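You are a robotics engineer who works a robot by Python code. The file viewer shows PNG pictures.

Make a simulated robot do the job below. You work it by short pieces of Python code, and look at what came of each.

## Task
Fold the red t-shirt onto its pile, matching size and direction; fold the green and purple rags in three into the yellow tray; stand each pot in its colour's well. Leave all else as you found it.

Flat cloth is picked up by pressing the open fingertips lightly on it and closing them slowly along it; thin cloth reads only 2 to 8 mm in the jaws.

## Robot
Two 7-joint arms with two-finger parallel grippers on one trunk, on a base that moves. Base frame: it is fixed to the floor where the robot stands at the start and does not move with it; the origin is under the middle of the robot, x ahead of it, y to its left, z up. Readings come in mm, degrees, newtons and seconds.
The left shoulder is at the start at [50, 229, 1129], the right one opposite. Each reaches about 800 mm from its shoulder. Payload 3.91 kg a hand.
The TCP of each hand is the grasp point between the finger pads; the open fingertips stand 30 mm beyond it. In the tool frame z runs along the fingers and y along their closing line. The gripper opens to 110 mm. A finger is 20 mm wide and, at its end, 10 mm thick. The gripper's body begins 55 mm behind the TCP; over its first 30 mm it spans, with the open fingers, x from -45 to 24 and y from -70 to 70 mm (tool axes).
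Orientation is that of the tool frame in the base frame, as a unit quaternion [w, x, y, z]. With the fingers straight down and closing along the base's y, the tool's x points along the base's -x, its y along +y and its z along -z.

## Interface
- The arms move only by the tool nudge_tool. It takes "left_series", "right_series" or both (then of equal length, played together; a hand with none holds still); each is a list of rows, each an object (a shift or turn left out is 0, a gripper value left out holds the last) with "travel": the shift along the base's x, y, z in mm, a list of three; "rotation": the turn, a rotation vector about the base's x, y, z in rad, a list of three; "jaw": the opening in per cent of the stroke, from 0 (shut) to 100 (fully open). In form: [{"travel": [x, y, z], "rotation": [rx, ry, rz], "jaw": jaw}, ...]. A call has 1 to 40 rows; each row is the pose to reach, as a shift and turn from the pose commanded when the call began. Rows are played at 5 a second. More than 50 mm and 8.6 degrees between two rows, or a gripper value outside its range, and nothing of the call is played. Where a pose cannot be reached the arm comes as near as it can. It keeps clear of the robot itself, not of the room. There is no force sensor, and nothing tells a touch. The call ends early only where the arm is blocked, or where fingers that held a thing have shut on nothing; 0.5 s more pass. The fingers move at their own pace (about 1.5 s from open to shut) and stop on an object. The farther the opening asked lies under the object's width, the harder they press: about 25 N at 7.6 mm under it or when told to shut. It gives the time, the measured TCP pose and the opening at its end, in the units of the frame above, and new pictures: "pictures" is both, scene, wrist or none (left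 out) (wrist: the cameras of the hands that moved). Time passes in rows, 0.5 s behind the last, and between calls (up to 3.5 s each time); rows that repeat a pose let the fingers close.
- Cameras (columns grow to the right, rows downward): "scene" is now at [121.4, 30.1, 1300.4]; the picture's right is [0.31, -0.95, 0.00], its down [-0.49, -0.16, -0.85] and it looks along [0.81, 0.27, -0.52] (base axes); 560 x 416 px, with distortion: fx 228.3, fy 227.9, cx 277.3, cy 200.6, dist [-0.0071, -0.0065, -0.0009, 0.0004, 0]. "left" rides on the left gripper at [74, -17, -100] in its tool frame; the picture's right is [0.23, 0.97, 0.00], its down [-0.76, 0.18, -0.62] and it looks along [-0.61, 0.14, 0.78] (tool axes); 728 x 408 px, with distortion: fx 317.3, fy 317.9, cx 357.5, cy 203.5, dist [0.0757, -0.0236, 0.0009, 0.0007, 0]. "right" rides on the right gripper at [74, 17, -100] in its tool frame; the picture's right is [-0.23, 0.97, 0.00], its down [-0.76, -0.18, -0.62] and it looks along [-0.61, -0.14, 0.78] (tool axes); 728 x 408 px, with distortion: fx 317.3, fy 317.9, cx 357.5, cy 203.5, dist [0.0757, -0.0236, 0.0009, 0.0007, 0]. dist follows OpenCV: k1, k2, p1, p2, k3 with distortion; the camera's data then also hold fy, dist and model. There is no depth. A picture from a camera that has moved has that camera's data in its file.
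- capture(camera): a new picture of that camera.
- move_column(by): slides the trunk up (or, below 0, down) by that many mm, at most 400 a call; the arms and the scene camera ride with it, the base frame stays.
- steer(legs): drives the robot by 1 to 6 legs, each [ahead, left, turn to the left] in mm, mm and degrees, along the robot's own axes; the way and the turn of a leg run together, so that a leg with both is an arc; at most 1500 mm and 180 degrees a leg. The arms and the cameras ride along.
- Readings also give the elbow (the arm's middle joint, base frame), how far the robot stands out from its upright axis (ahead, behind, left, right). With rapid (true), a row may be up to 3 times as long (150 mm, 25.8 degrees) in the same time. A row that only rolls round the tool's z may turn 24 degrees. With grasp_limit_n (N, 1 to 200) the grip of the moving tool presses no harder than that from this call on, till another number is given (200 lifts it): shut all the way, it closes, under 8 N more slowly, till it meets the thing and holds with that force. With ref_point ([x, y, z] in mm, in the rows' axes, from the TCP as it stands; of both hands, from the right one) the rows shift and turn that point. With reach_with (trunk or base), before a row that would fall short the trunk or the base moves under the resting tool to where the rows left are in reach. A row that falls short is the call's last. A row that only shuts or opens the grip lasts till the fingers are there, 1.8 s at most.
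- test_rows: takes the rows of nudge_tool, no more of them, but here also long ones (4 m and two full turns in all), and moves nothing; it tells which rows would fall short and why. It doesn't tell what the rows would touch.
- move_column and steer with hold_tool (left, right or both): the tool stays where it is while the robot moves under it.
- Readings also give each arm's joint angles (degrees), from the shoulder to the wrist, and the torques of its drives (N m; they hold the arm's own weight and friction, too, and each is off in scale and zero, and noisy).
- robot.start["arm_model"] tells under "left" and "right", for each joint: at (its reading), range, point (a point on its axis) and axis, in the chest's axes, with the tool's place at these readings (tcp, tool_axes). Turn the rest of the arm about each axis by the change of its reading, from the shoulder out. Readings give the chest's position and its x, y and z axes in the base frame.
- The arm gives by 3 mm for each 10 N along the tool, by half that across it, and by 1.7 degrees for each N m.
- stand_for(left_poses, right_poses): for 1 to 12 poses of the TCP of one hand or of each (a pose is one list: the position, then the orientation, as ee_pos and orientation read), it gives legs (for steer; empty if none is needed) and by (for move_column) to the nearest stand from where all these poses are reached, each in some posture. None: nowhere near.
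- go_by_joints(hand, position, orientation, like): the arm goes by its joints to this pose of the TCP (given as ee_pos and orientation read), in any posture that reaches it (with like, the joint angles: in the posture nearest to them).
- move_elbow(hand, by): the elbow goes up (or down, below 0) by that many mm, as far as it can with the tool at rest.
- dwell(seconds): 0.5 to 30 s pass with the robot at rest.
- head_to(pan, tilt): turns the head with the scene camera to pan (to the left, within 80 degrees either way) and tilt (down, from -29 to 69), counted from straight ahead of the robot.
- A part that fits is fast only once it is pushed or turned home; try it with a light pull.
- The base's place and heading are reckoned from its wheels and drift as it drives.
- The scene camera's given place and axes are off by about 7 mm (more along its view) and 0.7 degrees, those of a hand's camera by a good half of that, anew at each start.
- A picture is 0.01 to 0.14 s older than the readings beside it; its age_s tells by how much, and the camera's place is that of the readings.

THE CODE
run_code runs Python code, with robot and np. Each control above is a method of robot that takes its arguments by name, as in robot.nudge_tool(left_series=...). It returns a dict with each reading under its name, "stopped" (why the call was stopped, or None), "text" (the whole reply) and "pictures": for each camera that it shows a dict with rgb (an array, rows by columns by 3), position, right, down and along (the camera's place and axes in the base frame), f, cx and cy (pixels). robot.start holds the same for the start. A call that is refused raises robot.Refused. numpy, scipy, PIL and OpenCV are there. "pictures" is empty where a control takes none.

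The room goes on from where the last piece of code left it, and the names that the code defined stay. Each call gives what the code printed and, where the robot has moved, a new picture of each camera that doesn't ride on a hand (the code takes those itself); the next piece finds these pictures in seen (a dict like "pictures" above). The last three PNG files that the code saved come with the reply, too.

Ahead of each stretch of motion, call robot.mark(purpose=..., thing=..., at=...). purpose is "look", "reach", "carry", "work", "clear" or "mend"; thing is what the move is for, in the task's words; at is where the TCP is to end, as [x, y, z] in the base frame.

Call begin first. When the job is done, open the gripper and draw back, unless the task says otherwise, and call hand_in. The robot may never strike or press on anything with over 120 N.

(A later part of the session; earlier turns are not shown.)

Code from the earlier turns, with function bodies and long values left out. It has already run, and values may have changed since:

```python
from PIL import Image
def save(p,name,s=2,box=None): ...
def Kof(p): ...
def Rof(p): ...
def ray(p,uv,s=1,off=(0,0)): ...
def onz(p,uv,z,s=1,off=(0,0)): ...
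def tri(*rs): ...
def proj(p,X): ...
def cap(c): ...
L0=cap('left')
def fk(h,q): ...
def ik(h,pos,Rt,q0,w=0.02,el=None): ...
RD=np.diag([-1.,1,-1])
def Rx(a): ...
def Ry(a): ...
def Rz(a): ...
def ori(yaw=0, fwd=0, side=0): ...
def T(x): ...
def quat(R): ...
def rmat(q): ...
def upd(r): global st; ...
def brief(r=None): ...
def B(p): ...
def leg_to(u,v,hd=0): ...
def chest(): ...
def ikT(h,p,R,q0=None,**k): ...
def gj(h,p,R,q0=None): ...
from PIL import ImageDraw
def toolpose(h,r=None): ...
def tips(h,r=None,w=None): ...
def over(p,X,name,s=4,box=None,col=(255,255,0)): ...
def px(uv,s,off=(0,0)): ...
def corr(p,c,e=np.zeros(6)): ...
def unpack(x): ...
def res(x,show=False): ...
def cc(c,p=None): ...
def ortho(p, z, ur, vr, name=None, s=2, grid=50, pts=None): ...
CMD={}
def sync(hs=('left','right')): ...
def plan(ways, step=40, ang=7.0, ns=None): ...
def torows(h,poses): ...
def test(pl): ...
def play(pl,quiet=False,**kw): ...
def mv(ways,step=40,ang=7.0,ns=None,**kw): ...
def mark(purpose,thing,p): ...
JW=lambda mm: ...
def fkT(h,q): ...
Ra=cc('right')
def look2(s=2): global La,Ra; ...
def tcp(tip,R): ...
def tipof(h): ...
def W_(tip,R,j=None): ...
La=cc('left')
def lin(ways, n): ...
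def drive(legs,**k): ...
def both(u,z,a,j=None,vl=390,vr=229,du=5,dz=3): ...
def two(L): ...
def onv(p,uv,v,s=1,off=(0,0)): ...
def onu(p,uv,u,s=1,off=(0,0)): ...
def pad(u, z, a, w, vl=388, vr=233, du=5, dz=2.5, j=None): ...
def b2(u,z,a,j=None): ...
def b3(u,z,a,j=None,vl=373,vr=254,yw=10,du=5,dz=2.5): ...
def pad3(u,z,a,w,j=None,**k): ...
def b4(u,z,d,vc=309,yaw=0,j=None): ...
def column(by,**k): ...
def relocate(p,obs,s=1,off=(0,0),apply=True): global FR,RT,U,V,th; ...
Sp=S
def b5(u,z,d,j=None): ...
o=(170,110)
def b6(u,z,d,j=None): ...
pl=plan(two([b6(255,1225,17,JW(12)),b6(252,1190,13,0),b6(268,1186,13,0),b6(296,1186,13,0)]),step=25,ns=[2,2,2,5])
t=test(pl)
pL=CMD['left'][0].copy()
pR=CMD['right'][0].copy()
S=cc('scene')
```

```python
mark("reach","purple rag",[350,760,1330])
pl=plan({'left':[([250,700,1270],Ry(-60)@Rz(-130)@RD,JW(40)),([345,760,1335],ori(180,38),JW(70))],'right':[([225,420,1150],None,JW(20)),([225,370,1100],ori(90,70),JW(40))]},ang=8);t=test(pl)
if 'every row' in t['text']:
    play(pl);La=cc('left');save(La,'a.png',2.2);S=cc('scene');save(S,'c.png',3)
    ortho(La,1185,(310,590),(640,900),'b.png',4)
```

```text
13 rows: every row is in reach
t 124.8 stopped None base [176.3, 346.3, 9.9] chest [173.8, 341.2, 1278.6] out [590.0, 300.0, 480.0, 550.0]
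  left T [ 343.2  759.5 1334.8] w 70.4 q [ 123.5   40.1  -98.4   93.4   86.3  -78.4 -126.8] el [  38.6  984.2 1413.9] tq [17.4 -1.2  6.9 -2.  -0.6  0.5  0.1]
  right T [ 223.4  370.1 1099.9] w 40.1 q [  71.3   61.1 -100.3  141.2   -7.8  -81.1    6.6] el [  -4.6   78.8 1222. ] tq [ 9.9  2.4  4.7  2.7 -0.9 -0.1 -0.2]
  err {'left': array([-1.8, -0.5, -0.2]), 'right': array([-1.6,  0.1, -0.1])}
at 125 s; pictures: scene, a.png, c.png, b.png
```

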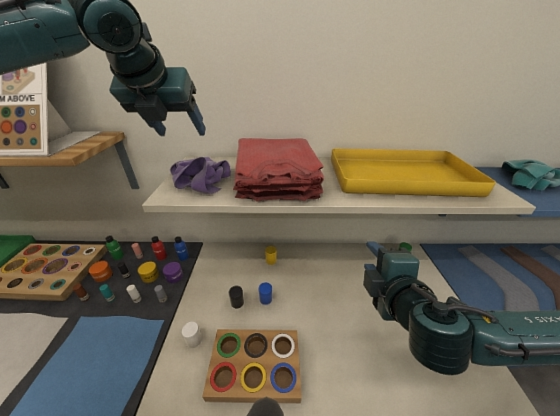

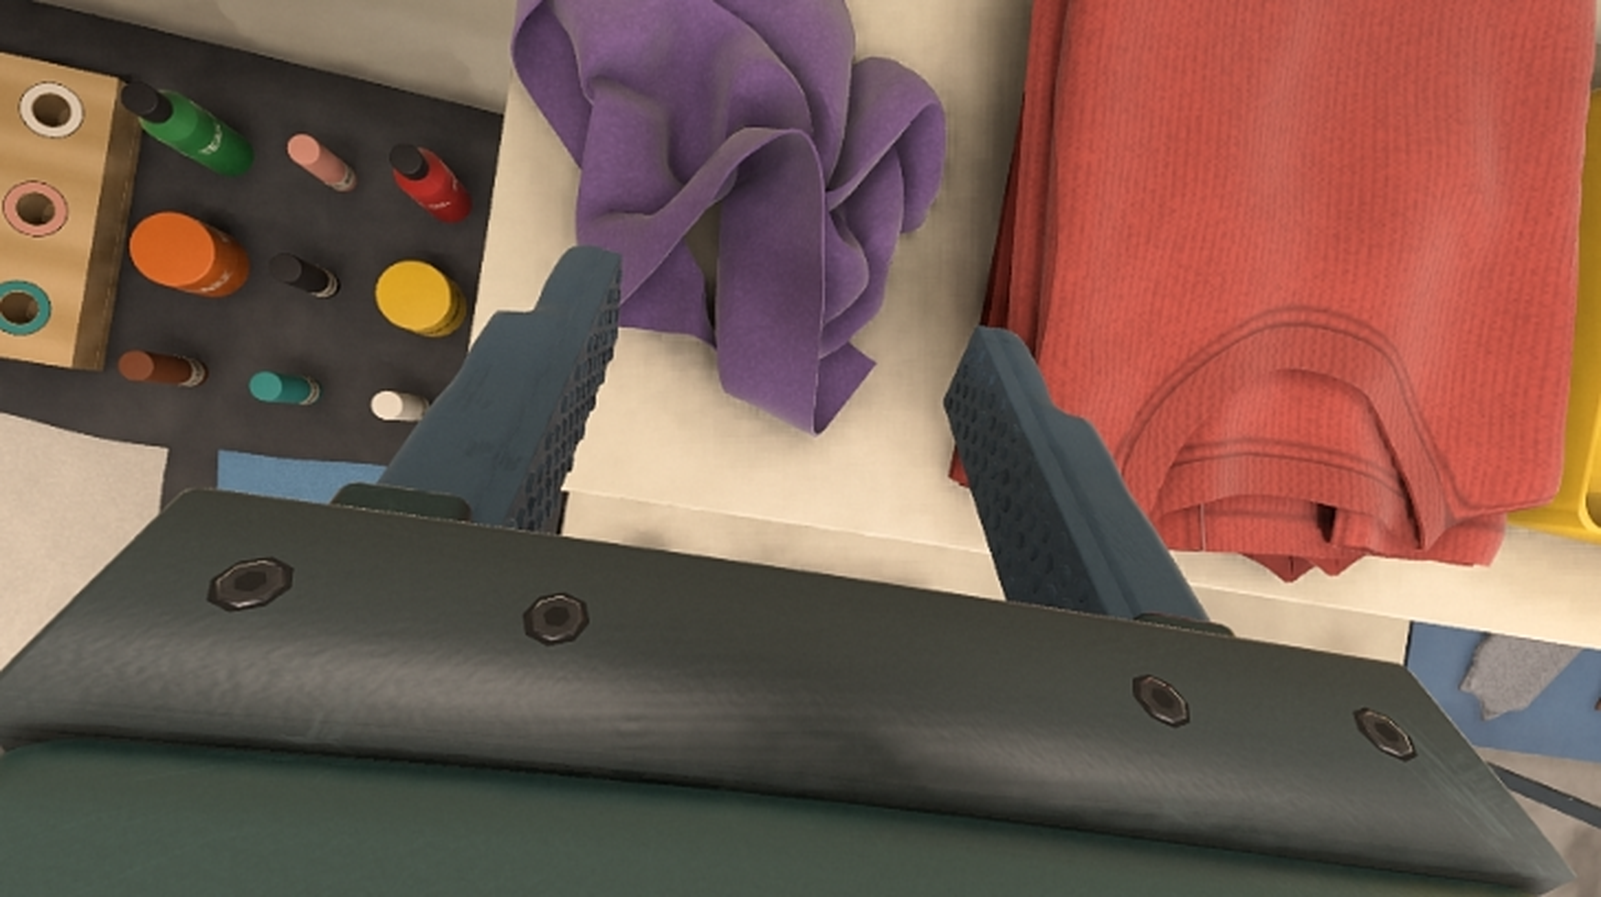

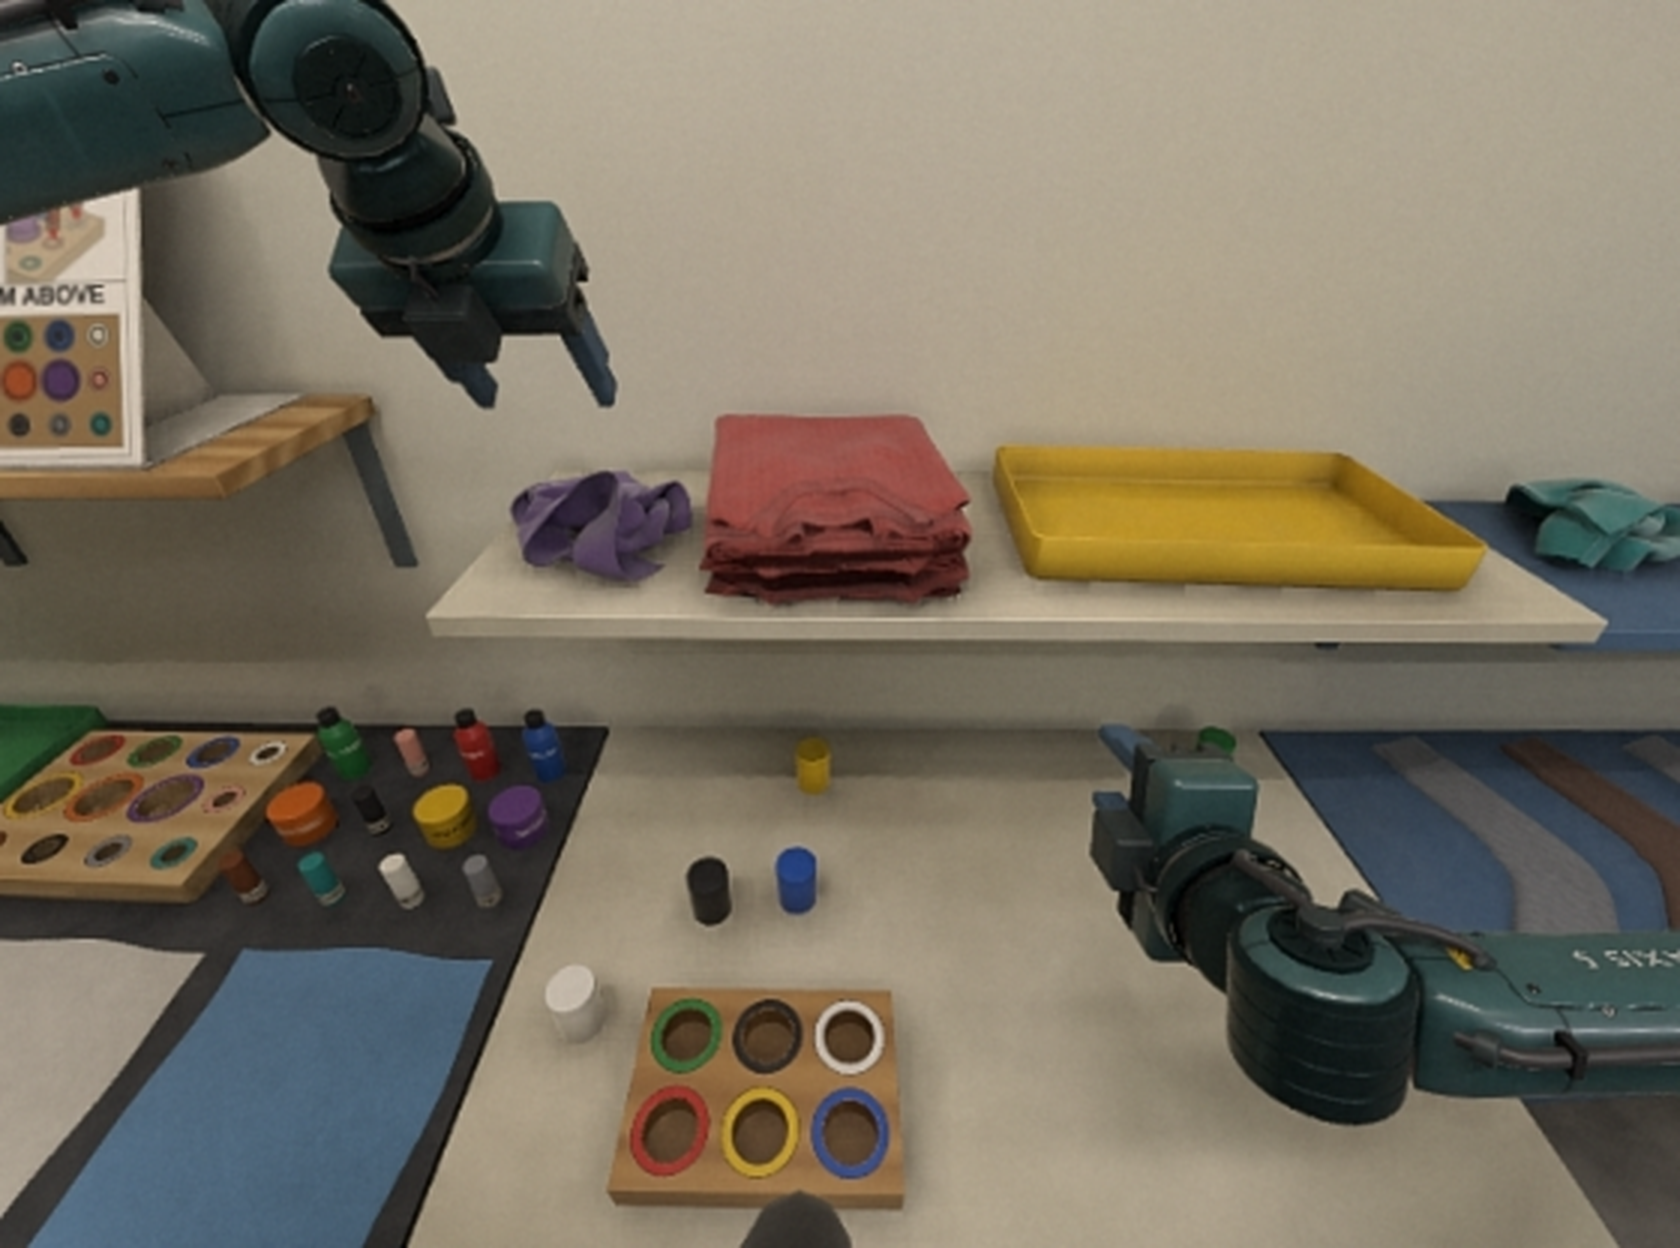

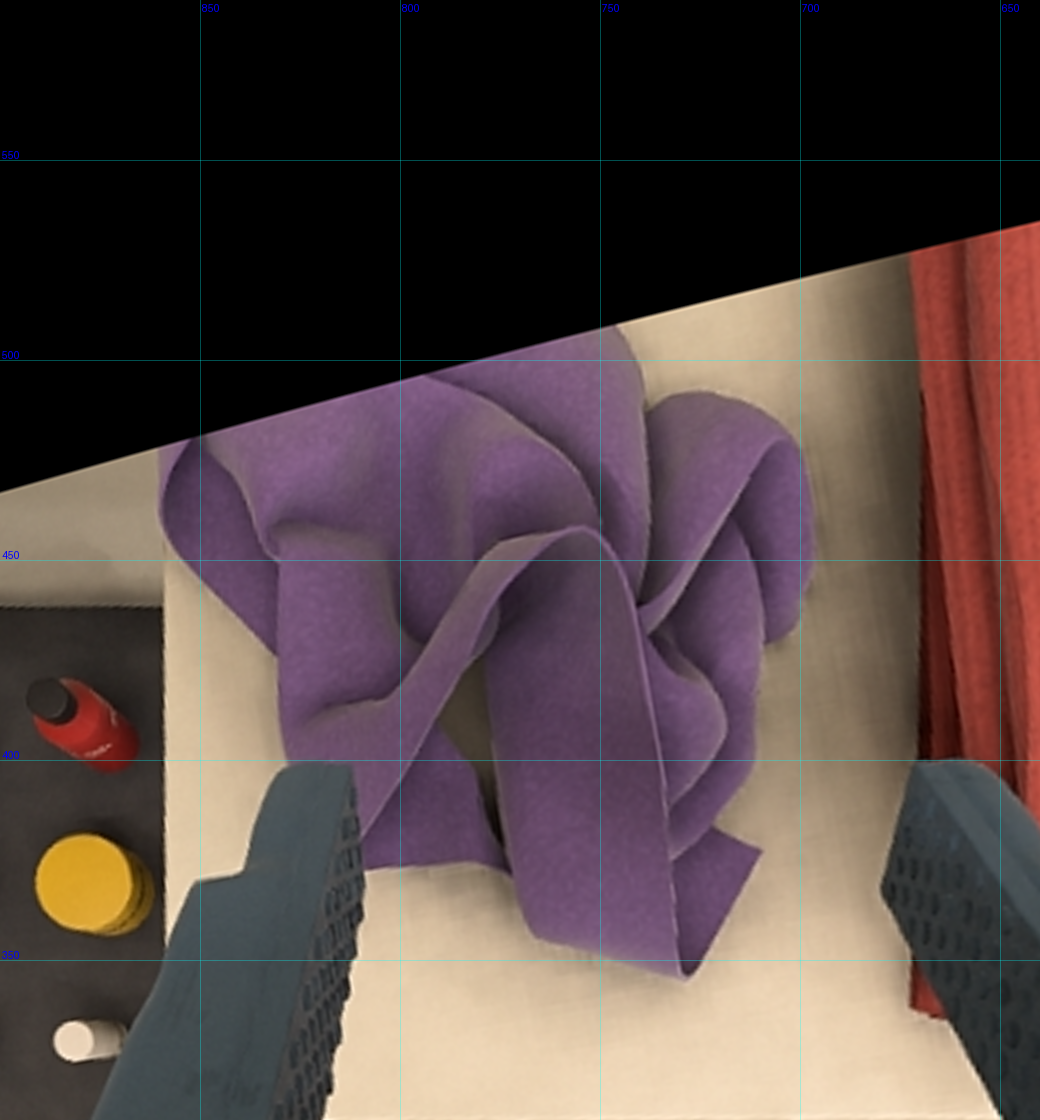

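```python
save(S,'c.png',14,(165,150,237,200))
for nm,a,b in [('fold tip',(817,434),(626,581)),('corner',(875,363),(664,566)),('arch',(800,130),(606,473)),('band L',(722,388),(590,570))]:
    X,e=tri(ray(La,a,2.2),ray(S,b,3));print(nm,T(X),e)
def edge3d(p,uv,s,q,line,s2,off2=(0,0)):
    # point of p's ray that falls on a polyline in picture q
    o_,d=ray(p,uv,s);ts=np.arange(60,900,1.);X=o_+ts[:,None]*d;u=proj(q,X);L=np.array([px(a,s2,off2) for a in line])
    L=np.concatenate([np.linspace(L[i],L[i+1],50) for i in range(len(L)-1)])
    D=np.linalg.norm(u[:,None]-L[None],axis=2).min(1);i=D.argmin();return T(X[i]),round(D[i],1)
for a in [(818,400),(820,350),(823,280)]:
    print(edge3d(La,a,2.2,S,[(626,581),(619,560),(616,530),(616,500)],3))
print('blue rag',[T(onz(S,a,801,3)) for a in [(243,950),(492,961)]],[T(onz(cc('left',L0),a,801,2)) for a in [(1089,251),(1339,257),(1205,443)]])
```

```text
fold tip [ 346.   727.2 1177.6] [0.4, 0.4]
corner [ 379.3  706.7 1171.7] [0.0, 0.0]
arch [ 438.4  759.6 1227.6] [1.6, 1.6]
band L [ 359.3  763.5 1177.8] [4.1, 4.1]
(array([ 357.6,  733.2, 1202.9]), np.float64(0.0))
(array([ 374.2,  737.1, 1212.3]), np.float64(0.1))
(array([ 396. ,  741.6, 1221.1]), np.float64(0.1))
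blue rag [array([ 263.1, 1145.7,  801. ]), array([259.4, 896.1, 801. ])] [array([ -2.7, 904.4, 801. ]), array([  -6.2, 1151.9,  801. ]), array([ 243.4, 1153.5,  801. ])]
at 125 s; pictures: c.png
```

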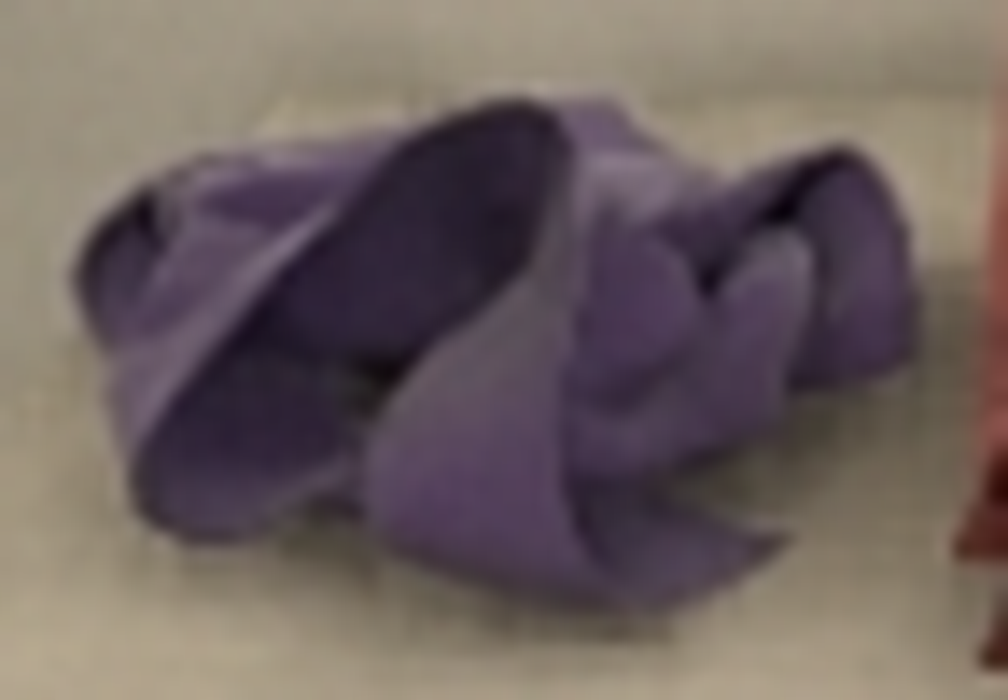

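```python
Rg=ori(180,42)
mark("reach","purple rag",[345,750,1210])
pl=plan({'left':[W_([335,752,1235],Rg,JW(64)),W_([368,750,1188],Rg,JW(62))]},step=30);t=test(pl)
if 'every row' in t['text']:
    play(pl,quiet=True);La=cc('left');save(La,'a.png',2)
    mv({'left':[(None,None,0)]});La=cc('left');save(La,'b.png',2)
```

```text
5 rows: every row is in reach
t 128.3 stopped None base [176.3, 346.3, 9.9] chest [173.9, 341.2, 1280.3] out [600.0, 300.0, 500.0, 550.0]
  left T [ 346.5  749.4 1209.9] w 2.9 q [ 112.6   43.4 -105.5  106.4   66.8  -66.7 -110.8] el [  50.1  998.4 1367. ] tq [17.2 -1.1  7.4 -1.6 -0.6  0.2  0. ]
  right T [ 223.   369.9 1100.2] w 40.1 q [  71.    61.2 -100.5  141.2   -8.1  -81.     6.8] el [  -5.9   79.  1222.8] tq [ 9.3  1.9  4.4  2.5 -1.  -0.1 -0.1]
  err {'left': array([-1.5, -0.6, -0.4])}
at 128 s; pictures: scene, a.png, b.png
```

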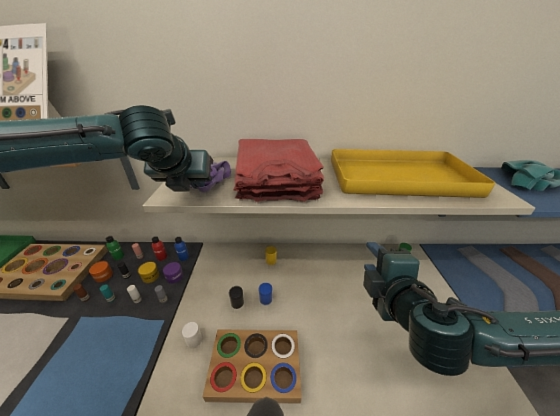

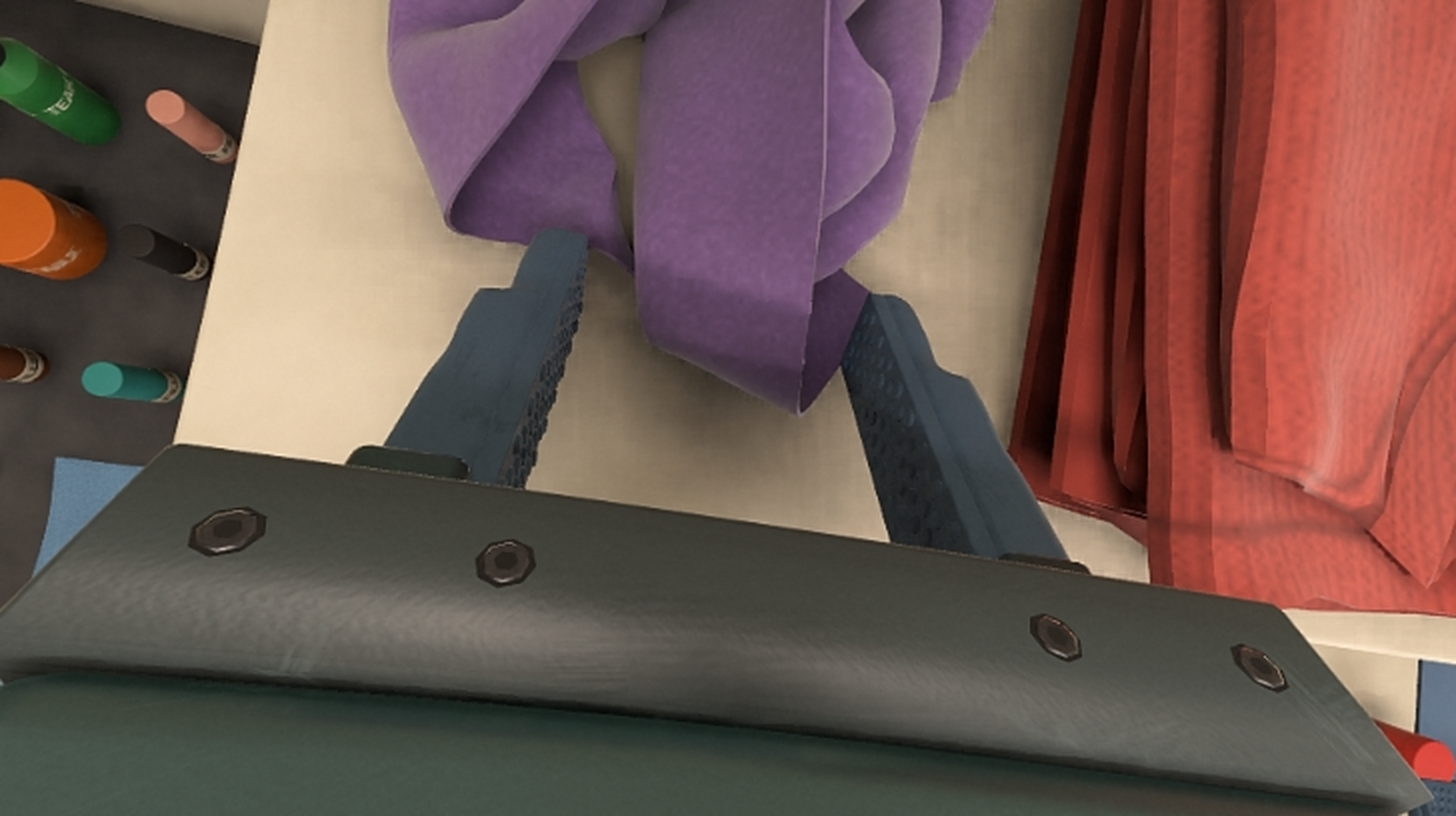

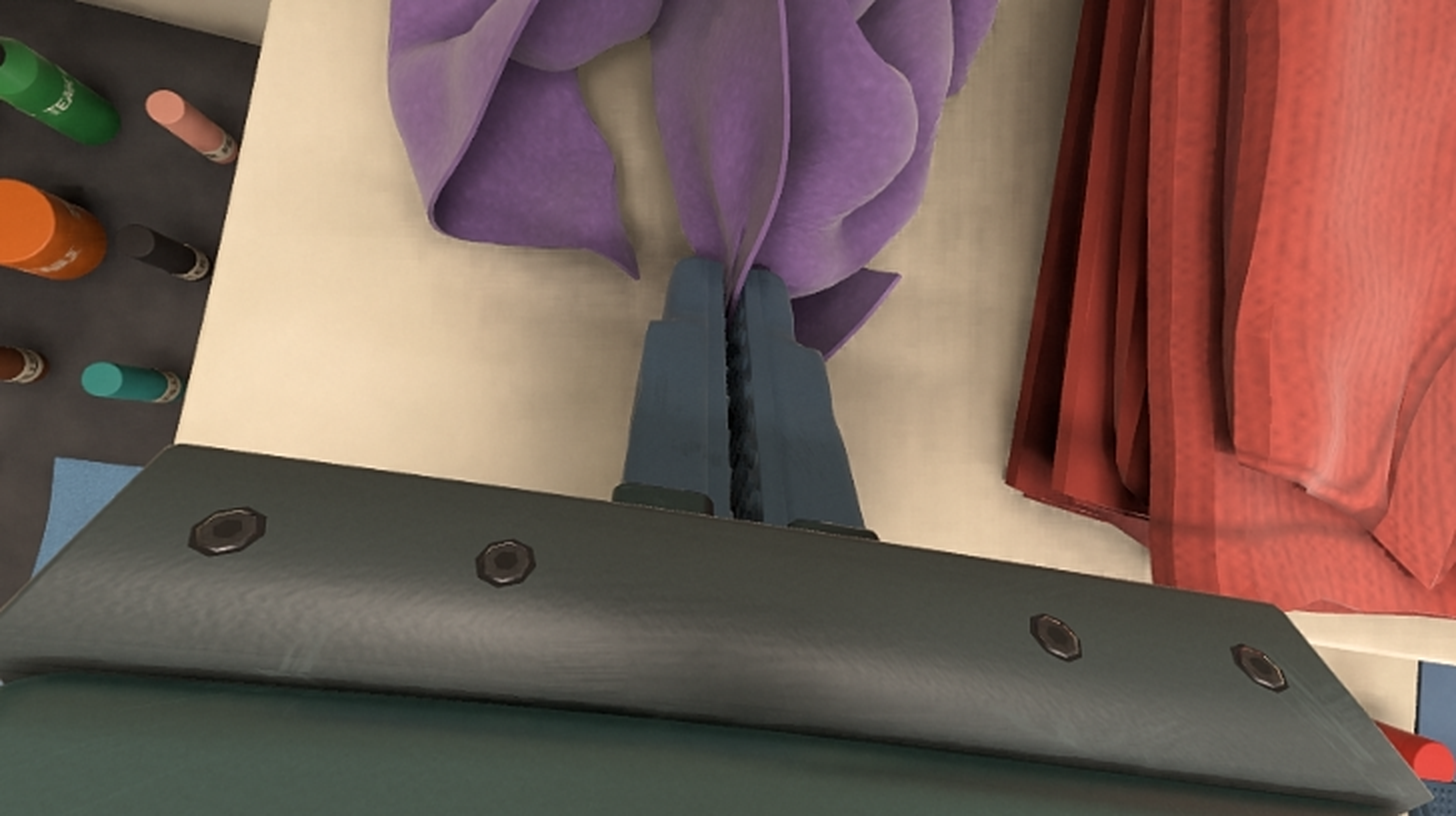

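```python
mark("carry","purple rag, off the shelf to spread it",[100,330,1450])
pl=plan({'left':[W_([350,757,1330],ori(180,45)),W_([240,752,1440],ori(180,50)),W_([195,630,1440],Rz(-25)@ori(180,50))]},step=35);t=test(pl)
if 'every row' in t['text']:
    play(pl)
    drive([leg_to(-290,270)]);look2();S=cc('scene');save(S,'c.png',3)
```

```text
14 rows: every row is in reach
t 131.7 stopped None base [176.3, 346.3, 9.9] chest [173.7, 341.2, 1279.7] out [480.0, 300.0, 470.0, 550.0]
  left T [ 172.5  638.6 1458.8] w 2.9 q [ 138.2   38.5  -81.6  110.7   99.9  -79.7 -124.8] el [  -4.3  977.2 1471. ] tq [10.7 -1.   5.5 -3.8 -0.6  0.6 -0. ]
  right T [ 223.1  369.8 1100. ] w 40.1 q [  71.1   61.2 -100.4  141.2   -8.   -81.     6.7] el [  -5.5   78.8 1222. ] tq [ 9.4  2.2  4.3  2.6 -0.9  0.  -0.1]
  err {'left': array([-1.6, -1.1, -0.5])}
t 135.4 stopped None base [152.6, 22.9, 10.0] chest [152.7, 23.3, 1279.5] out [480.0, 300.0, 470.0, 550.0]
  left T [  99.7  326.9 1459.7] w 2.9 q [ 138.2   38.5  -81.5  110.5   99.9  -79.8 -124.8] el [ -75.7  665.5 1471.9] tq [11.  -1.4  5.  -3.8 -0.7  0.4  0. ]
  right T [ 149.    57.9 1100.4] w 40.1 q [  71.2   61.2 -100.4  141.3   -8.   -81.     6.7] el [ -81.1 -231.8 1222.1] tq [ 9.5  1.4  4.5  2.5 -1.  -0.  -0.1]
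  base T [-290.6  257.5    0. ] 0.4811970501455214
at 137 s; pictures: scene, a.png, b.png, c.png
```

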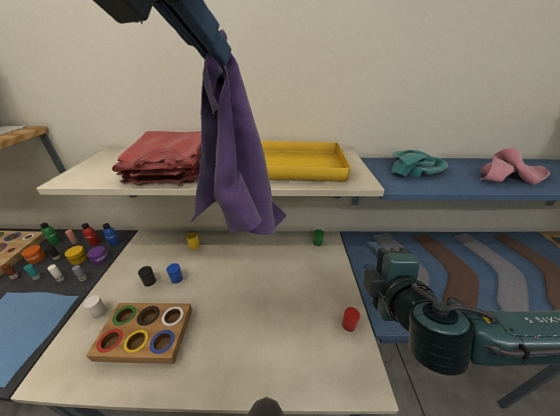

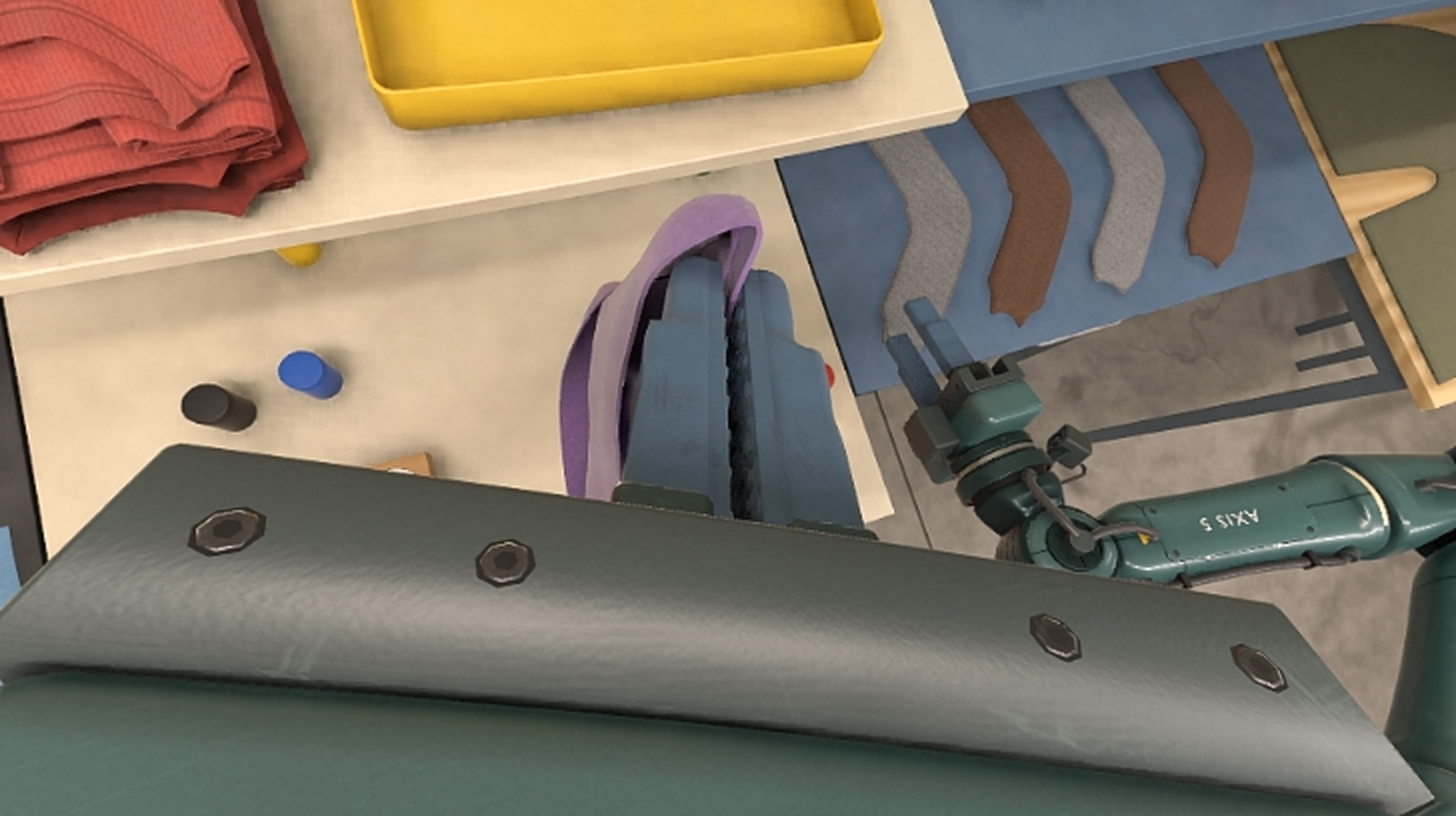

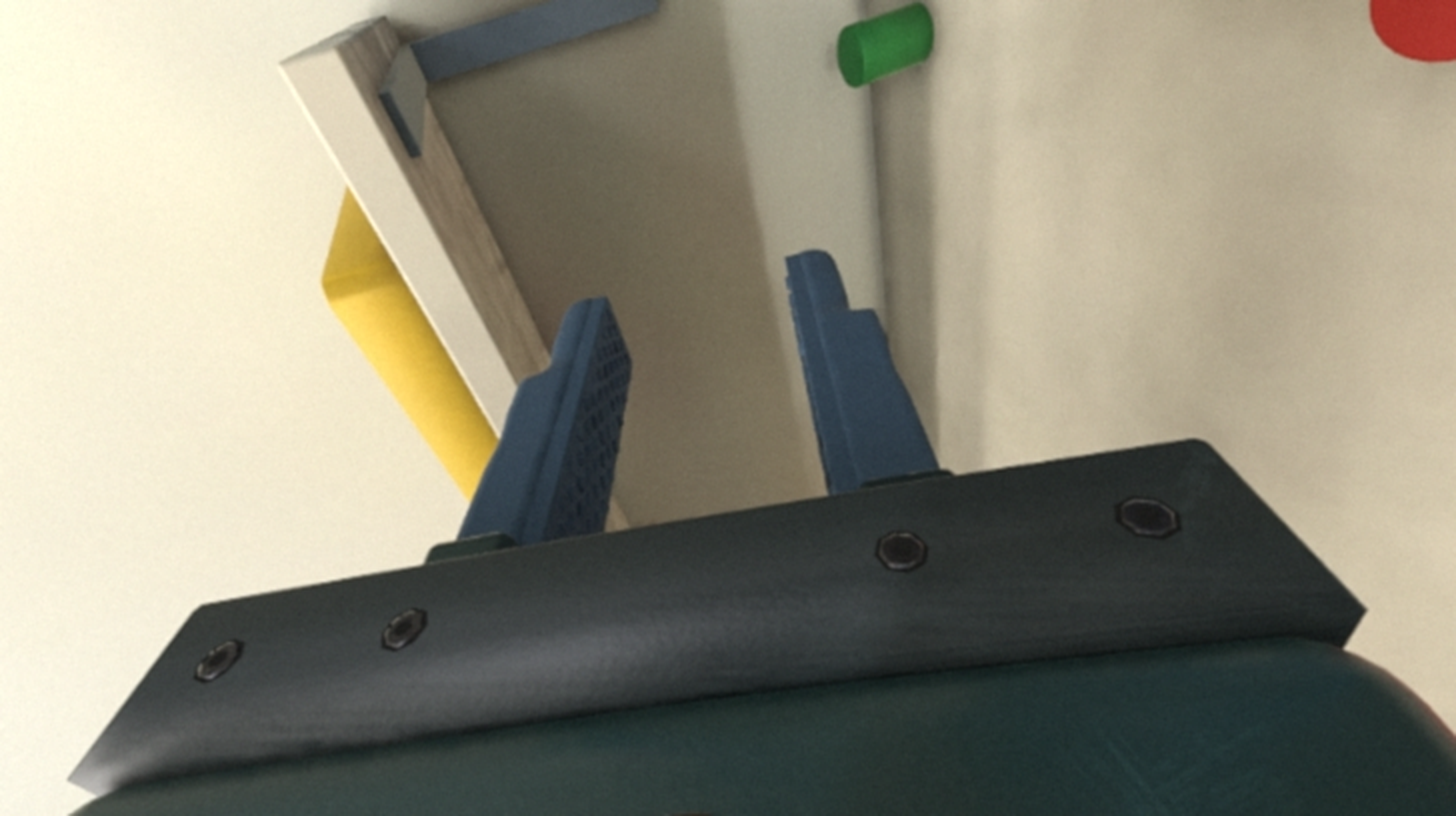

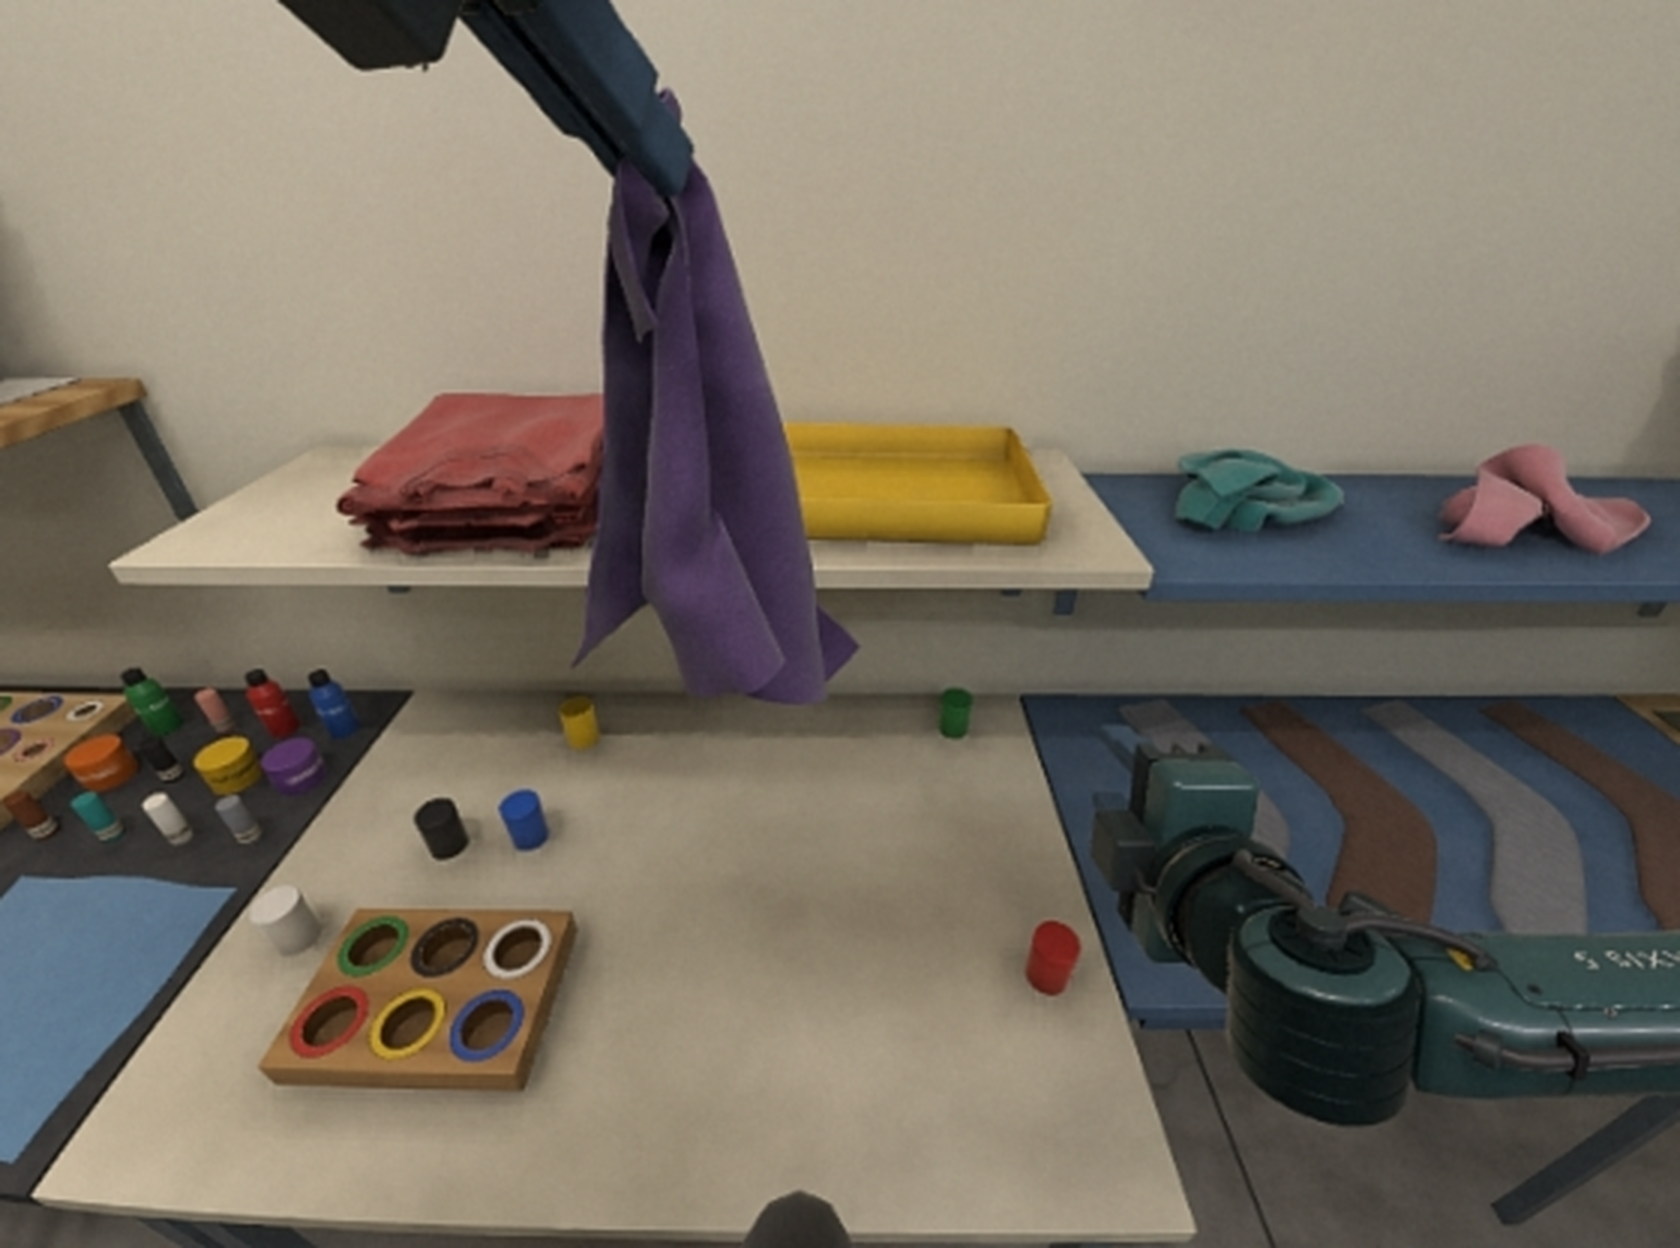

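```python
relocate(S,dict(w_green=(374,946),w_black=(445,947),w_white=(518,949),w_red=(329,1021),w_yellow=(408,1023),w_blue=(487,1026),s_FL=(110,566),s_FR=(1153,571),t_BL=(413,691),t_FL=(31,1195),t_FR=(1195,1234),y_BR=(1013,429),y_FR=(1050,503)),3)
print(onu(S,(860,648),120,3),tipof('left'))
def Rzx(z,x):
    z=np.array(z,float);z/=np.linalg.norm(z);x=np.array(x,float);x-=z*(x@z);x/=np.linalg.norm(x);return np.array([x,np.cross(z,x),z]).T
Rr=Rzx([0.25,1,0.15],[0,0,1])
mark("reach","purple rag's corner",[110,200,1215])
pl=plan({'right':[W_([105,115,1205],Rr,JW(50))]},ang=8);t=test(pl)
print(ikT('right',tcp([105,115,1205],Rr),Rr))
if 'every row' in t['text']:
    play(pl);Ra=cc('right');save(Ra,'b.png',2);S=cc('scene');save(S,'c.png',5,(160,100,400,280))
```

```text
shift [-0.02, -5.6, 0.06] res [-0.3  0.2 -0.1  0.2 -0.3 -0.1 -0.1  0.6 -0.4  0.5 -0.1 -0.4  0.8 -0.1  0.1 -1.  -0.1  0.2  1.1  0.3 -0.4  0.6 -0.5 -0.7  0.1 -0.5  0. ]
[ 120.   247.6 1230.8] [ 120.8  322.6 1440.4]
16 rows: every row is in reach
(array([ 102.8,   80.7, -125.6,  120.8, -153. ,  -44.4,   48.7]), np.float64(0.044475305673472146), array([-169.1, -267.7, 1282.7]), array([  52.1,  -96.2, 1173.2]))
t 140.8 stopped None base [152.6, 22.7, 10.0] chest [152.7, 23.4, 1279.5] out [430.0, 300.0, 470.0, 600.0]
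  left T [ 100.1  332.6 1459.7] w 2.9 q [ 138.2   38.5  -81.5  110.5   99.9  -79.8 -124.8] el [ -75.   671.2 1471.9] tq [11.1 -1.4  5.1 -3.6 -0.7  0.5  0. ]
  right T [  98.1   85.8 1200.8] w 49.1 q [  85.3   81.9 -106.3  120.7 -158.   -43.1   53.1] el [-174.8 -269.3 1268.9] tq [ 8.   0.3  5.2  1.3  0.6 -0.6 -0.1]
  err {'right': array([ 0.3, -0.4,  0.1])}
at 141 s; pictures: scene, b.png, c.png
```

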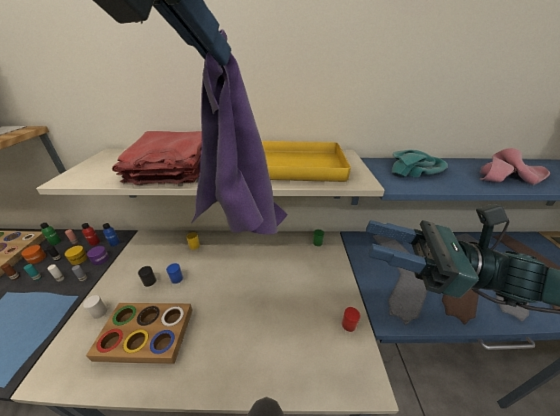

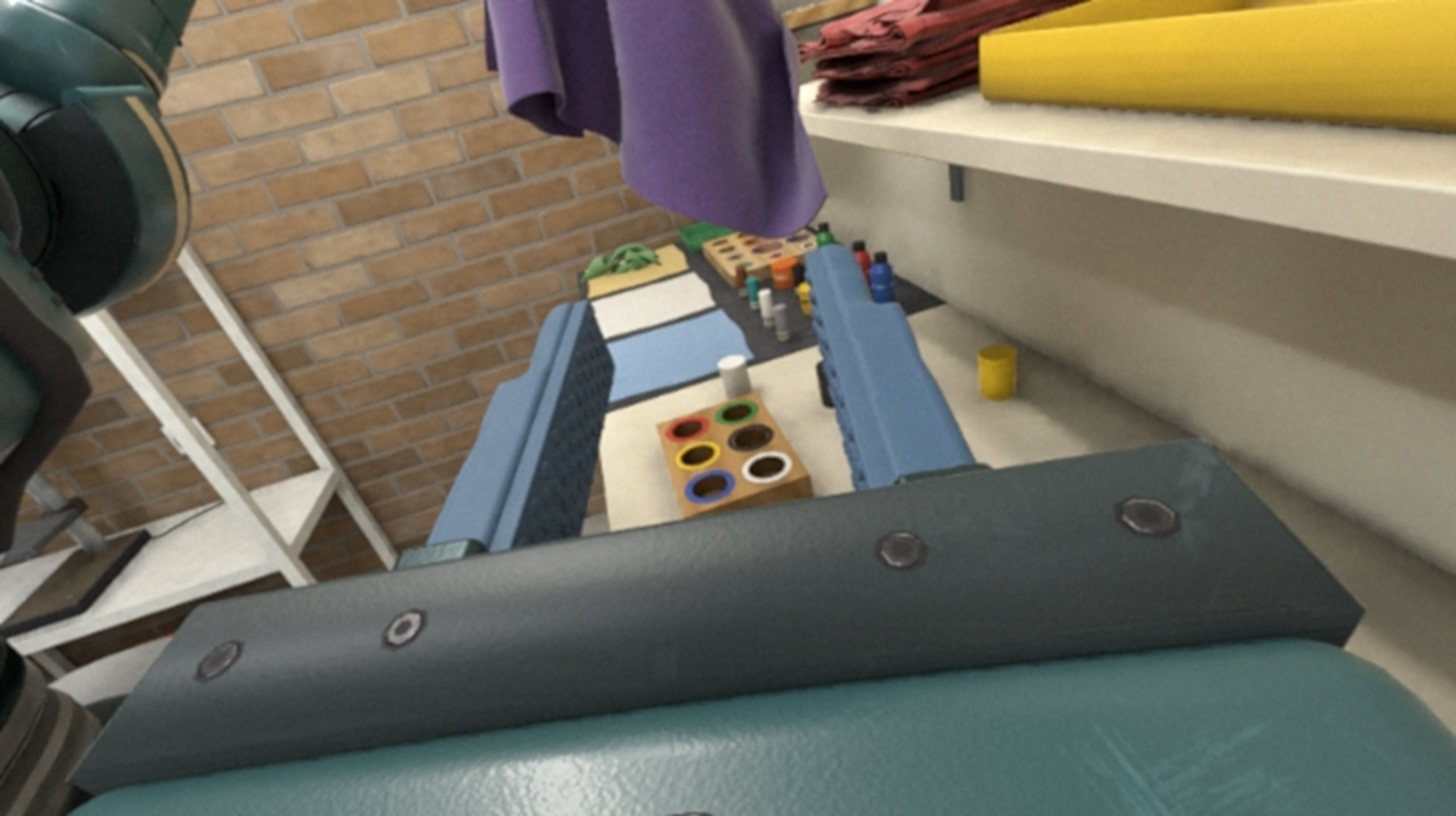

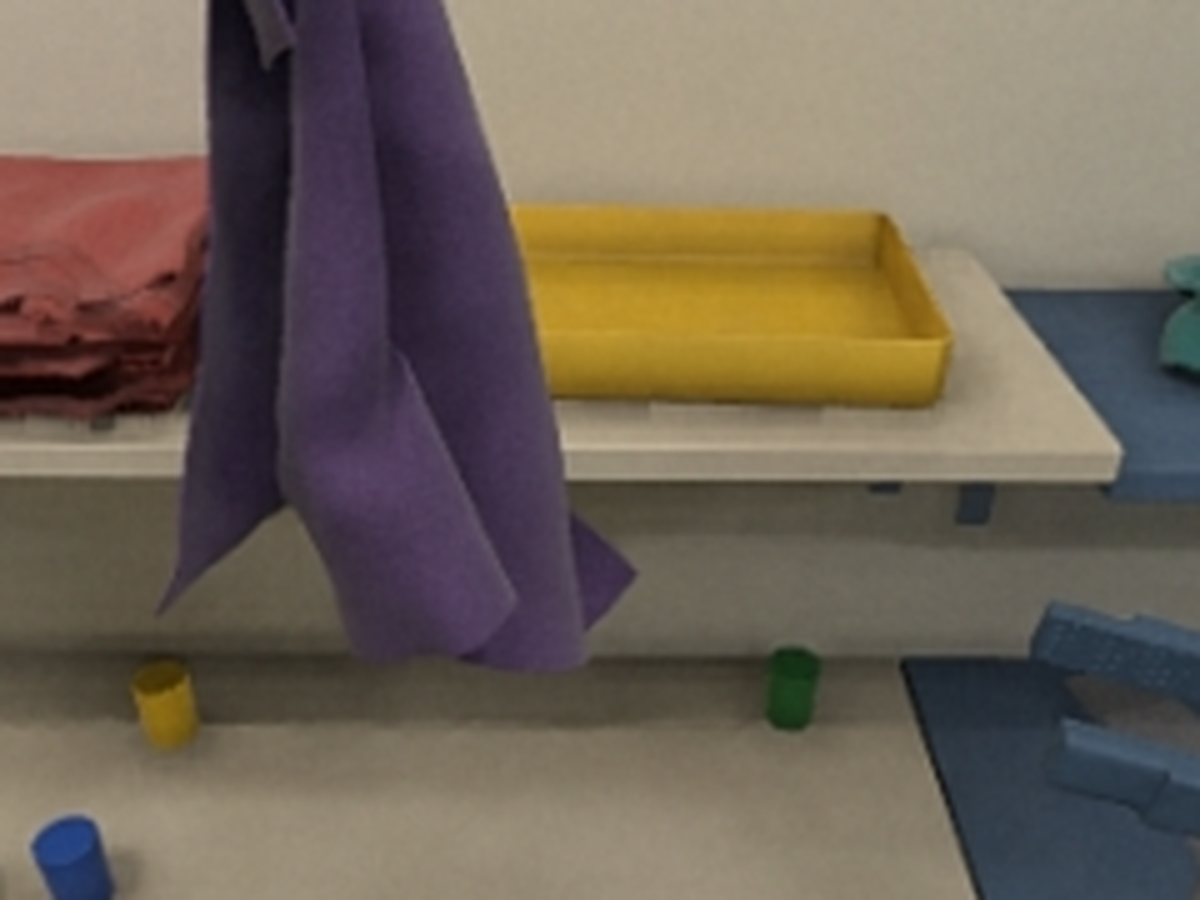

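```python
o=(160,100)
def epi(q,p,uvs,s,off,name,sc=4,box=None,rng=(150,700)):
    im=Image.fromarray(q['rgb']);box=box or (0,0,im.width,im.height);im=im.crop(box);im=im.resize((int(im.width*sc),int(im.height*sc)),Image.LANCZOS);d=ImageDraw.Draw(im)
    for k,uv in enumerate(uvs):
        o_,dd=ray(p,uv,s,off);X=o_+np.arange(rng[0],rng[1],10.)[:,None]*dd;col=[(255,255,0),(0,255,255),(255,80,80),(0,255,0),(255,255,255)][k%5]
        for Y,(a,b) in zip(X,proj(q,X)):
            if (Y-q['position'])@q['along']<10: continue
            a=(a-box[0]+.5)*sc-.5;b=(b-box[1]+.5)*sc-.5;d.ellipse([a-1.5,b-1.5,a+1.5,b+1.5],fill=col)
    im.save(name)
epi(Ra,S,[(637,573),(573,515),(587,628),(160,612),(515,600)],5,o,'a.png',6,(220,0,460,140))
X,e=tri(ray(Ra,(827,198),2),ray(S,(637,573),5,o));print(T(X),e)
```

```text
[ 182.1  243.8 1188.5] [0.4, 0.4]
at 141 s; pictures: a.png
```

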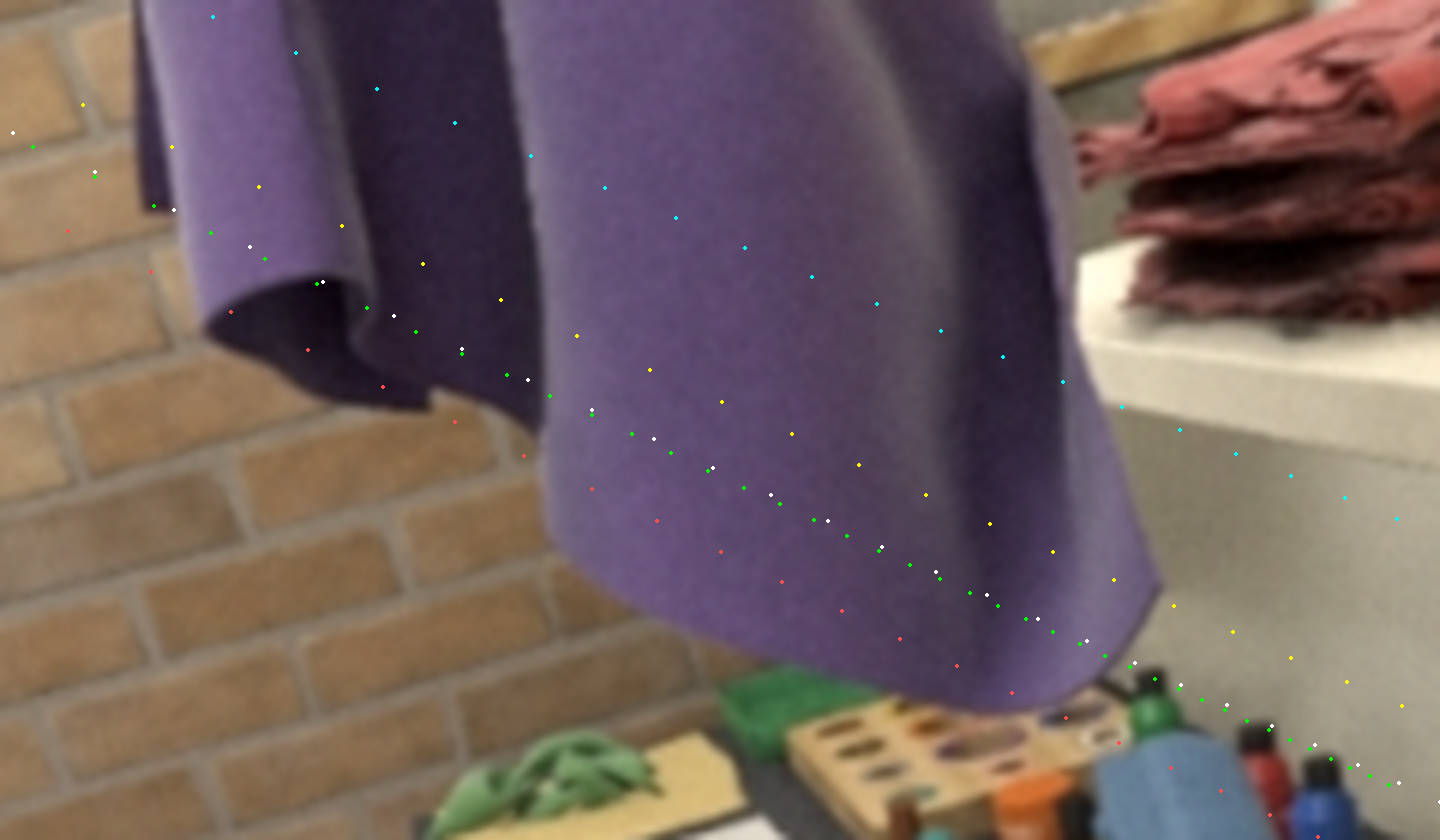

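```python
C0=T(X)
A1=T(tri(ray(Ra,(1103,400),6,(220,0)),ray(S,(573,515),5,o))[0]);A2=T(tri(ray(Ra,(1042,707),6,(220,0)),ray(S,(587,628),5,o))[0])
def un(v): v=np.array(v,float);return v/np.linalg.norm(v)
e1=un(A1-C0);e2=un(A2-C0);n=un(np.cross(e1,e2));bis=un(e1+e2)
with np.printoptions(precision=2): print(A1,A2,e1,e2,np.degrees(np.arccos(e1@e2)),n,bis)
```

```text
[ 185.66  268.26 1212.06] [ 167.65  262.8  1172.61] [0.1  0.72 0.69] [-0.51  0.66 -0.55] 87.79108859378624 [-0.85 -0.29  0.43] [-0.28  0.96  0.1 ]
at 141 s; pictures: none, as the robot has not moved
```

```python
def Rzy(z,y):
    z=un(z);y=np.array(y,float);y=un(y-z*(y@z));return np.array([np.cross(y,z),y,z]).T
Rr=Rzy([-0.12,0.98,0.1],-n);tp=C0+26*bis
pl=plan({'right':[W_(tp-70*Rr[:,2],Rr,JW(34)),W_(tp,Rr,JW(32))]},step=25,ang=7,ns=[0,4]);t=test(pl)
if 'every row' in t['text']:
    play(pl);Ra=cc('right');save(Ra,'b.png',2);S=cc('scene');save(S,'c.png',8,(220,160,380,270))
```

```text
10 rows: every row is in reach
t 143.3 stopped None base [152.6, 22.7, 10.0] chest [152.9, 23.4, 1282.8] out [560.0, 300.0, 470.0, 480.0]
  left T [ 100.   332.6 1459.7] w 2.9 q [ 138.    38.7  -81.7  111.1   99.7  -79.5 -124.5] el [ -73.9  672.1 1473.9] tq [11.1 -1.3  5.2 -3.7 -0.6  0.5  0. ]
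  right T [ 178.3  239.4 1188.2] w 34.0 q [  93.5   39.8 -116.1   91.4 -150.1  -54.    81.4] el [  11.7 -148.5 1289. ] tq [14.7  0.5  5.8  0.1  0.6 -0.5 -0.2]
  err {'right': array([-0.2,  0.4,  0.3])}
at 144 s; pictures: scene, b.png, c.png
```

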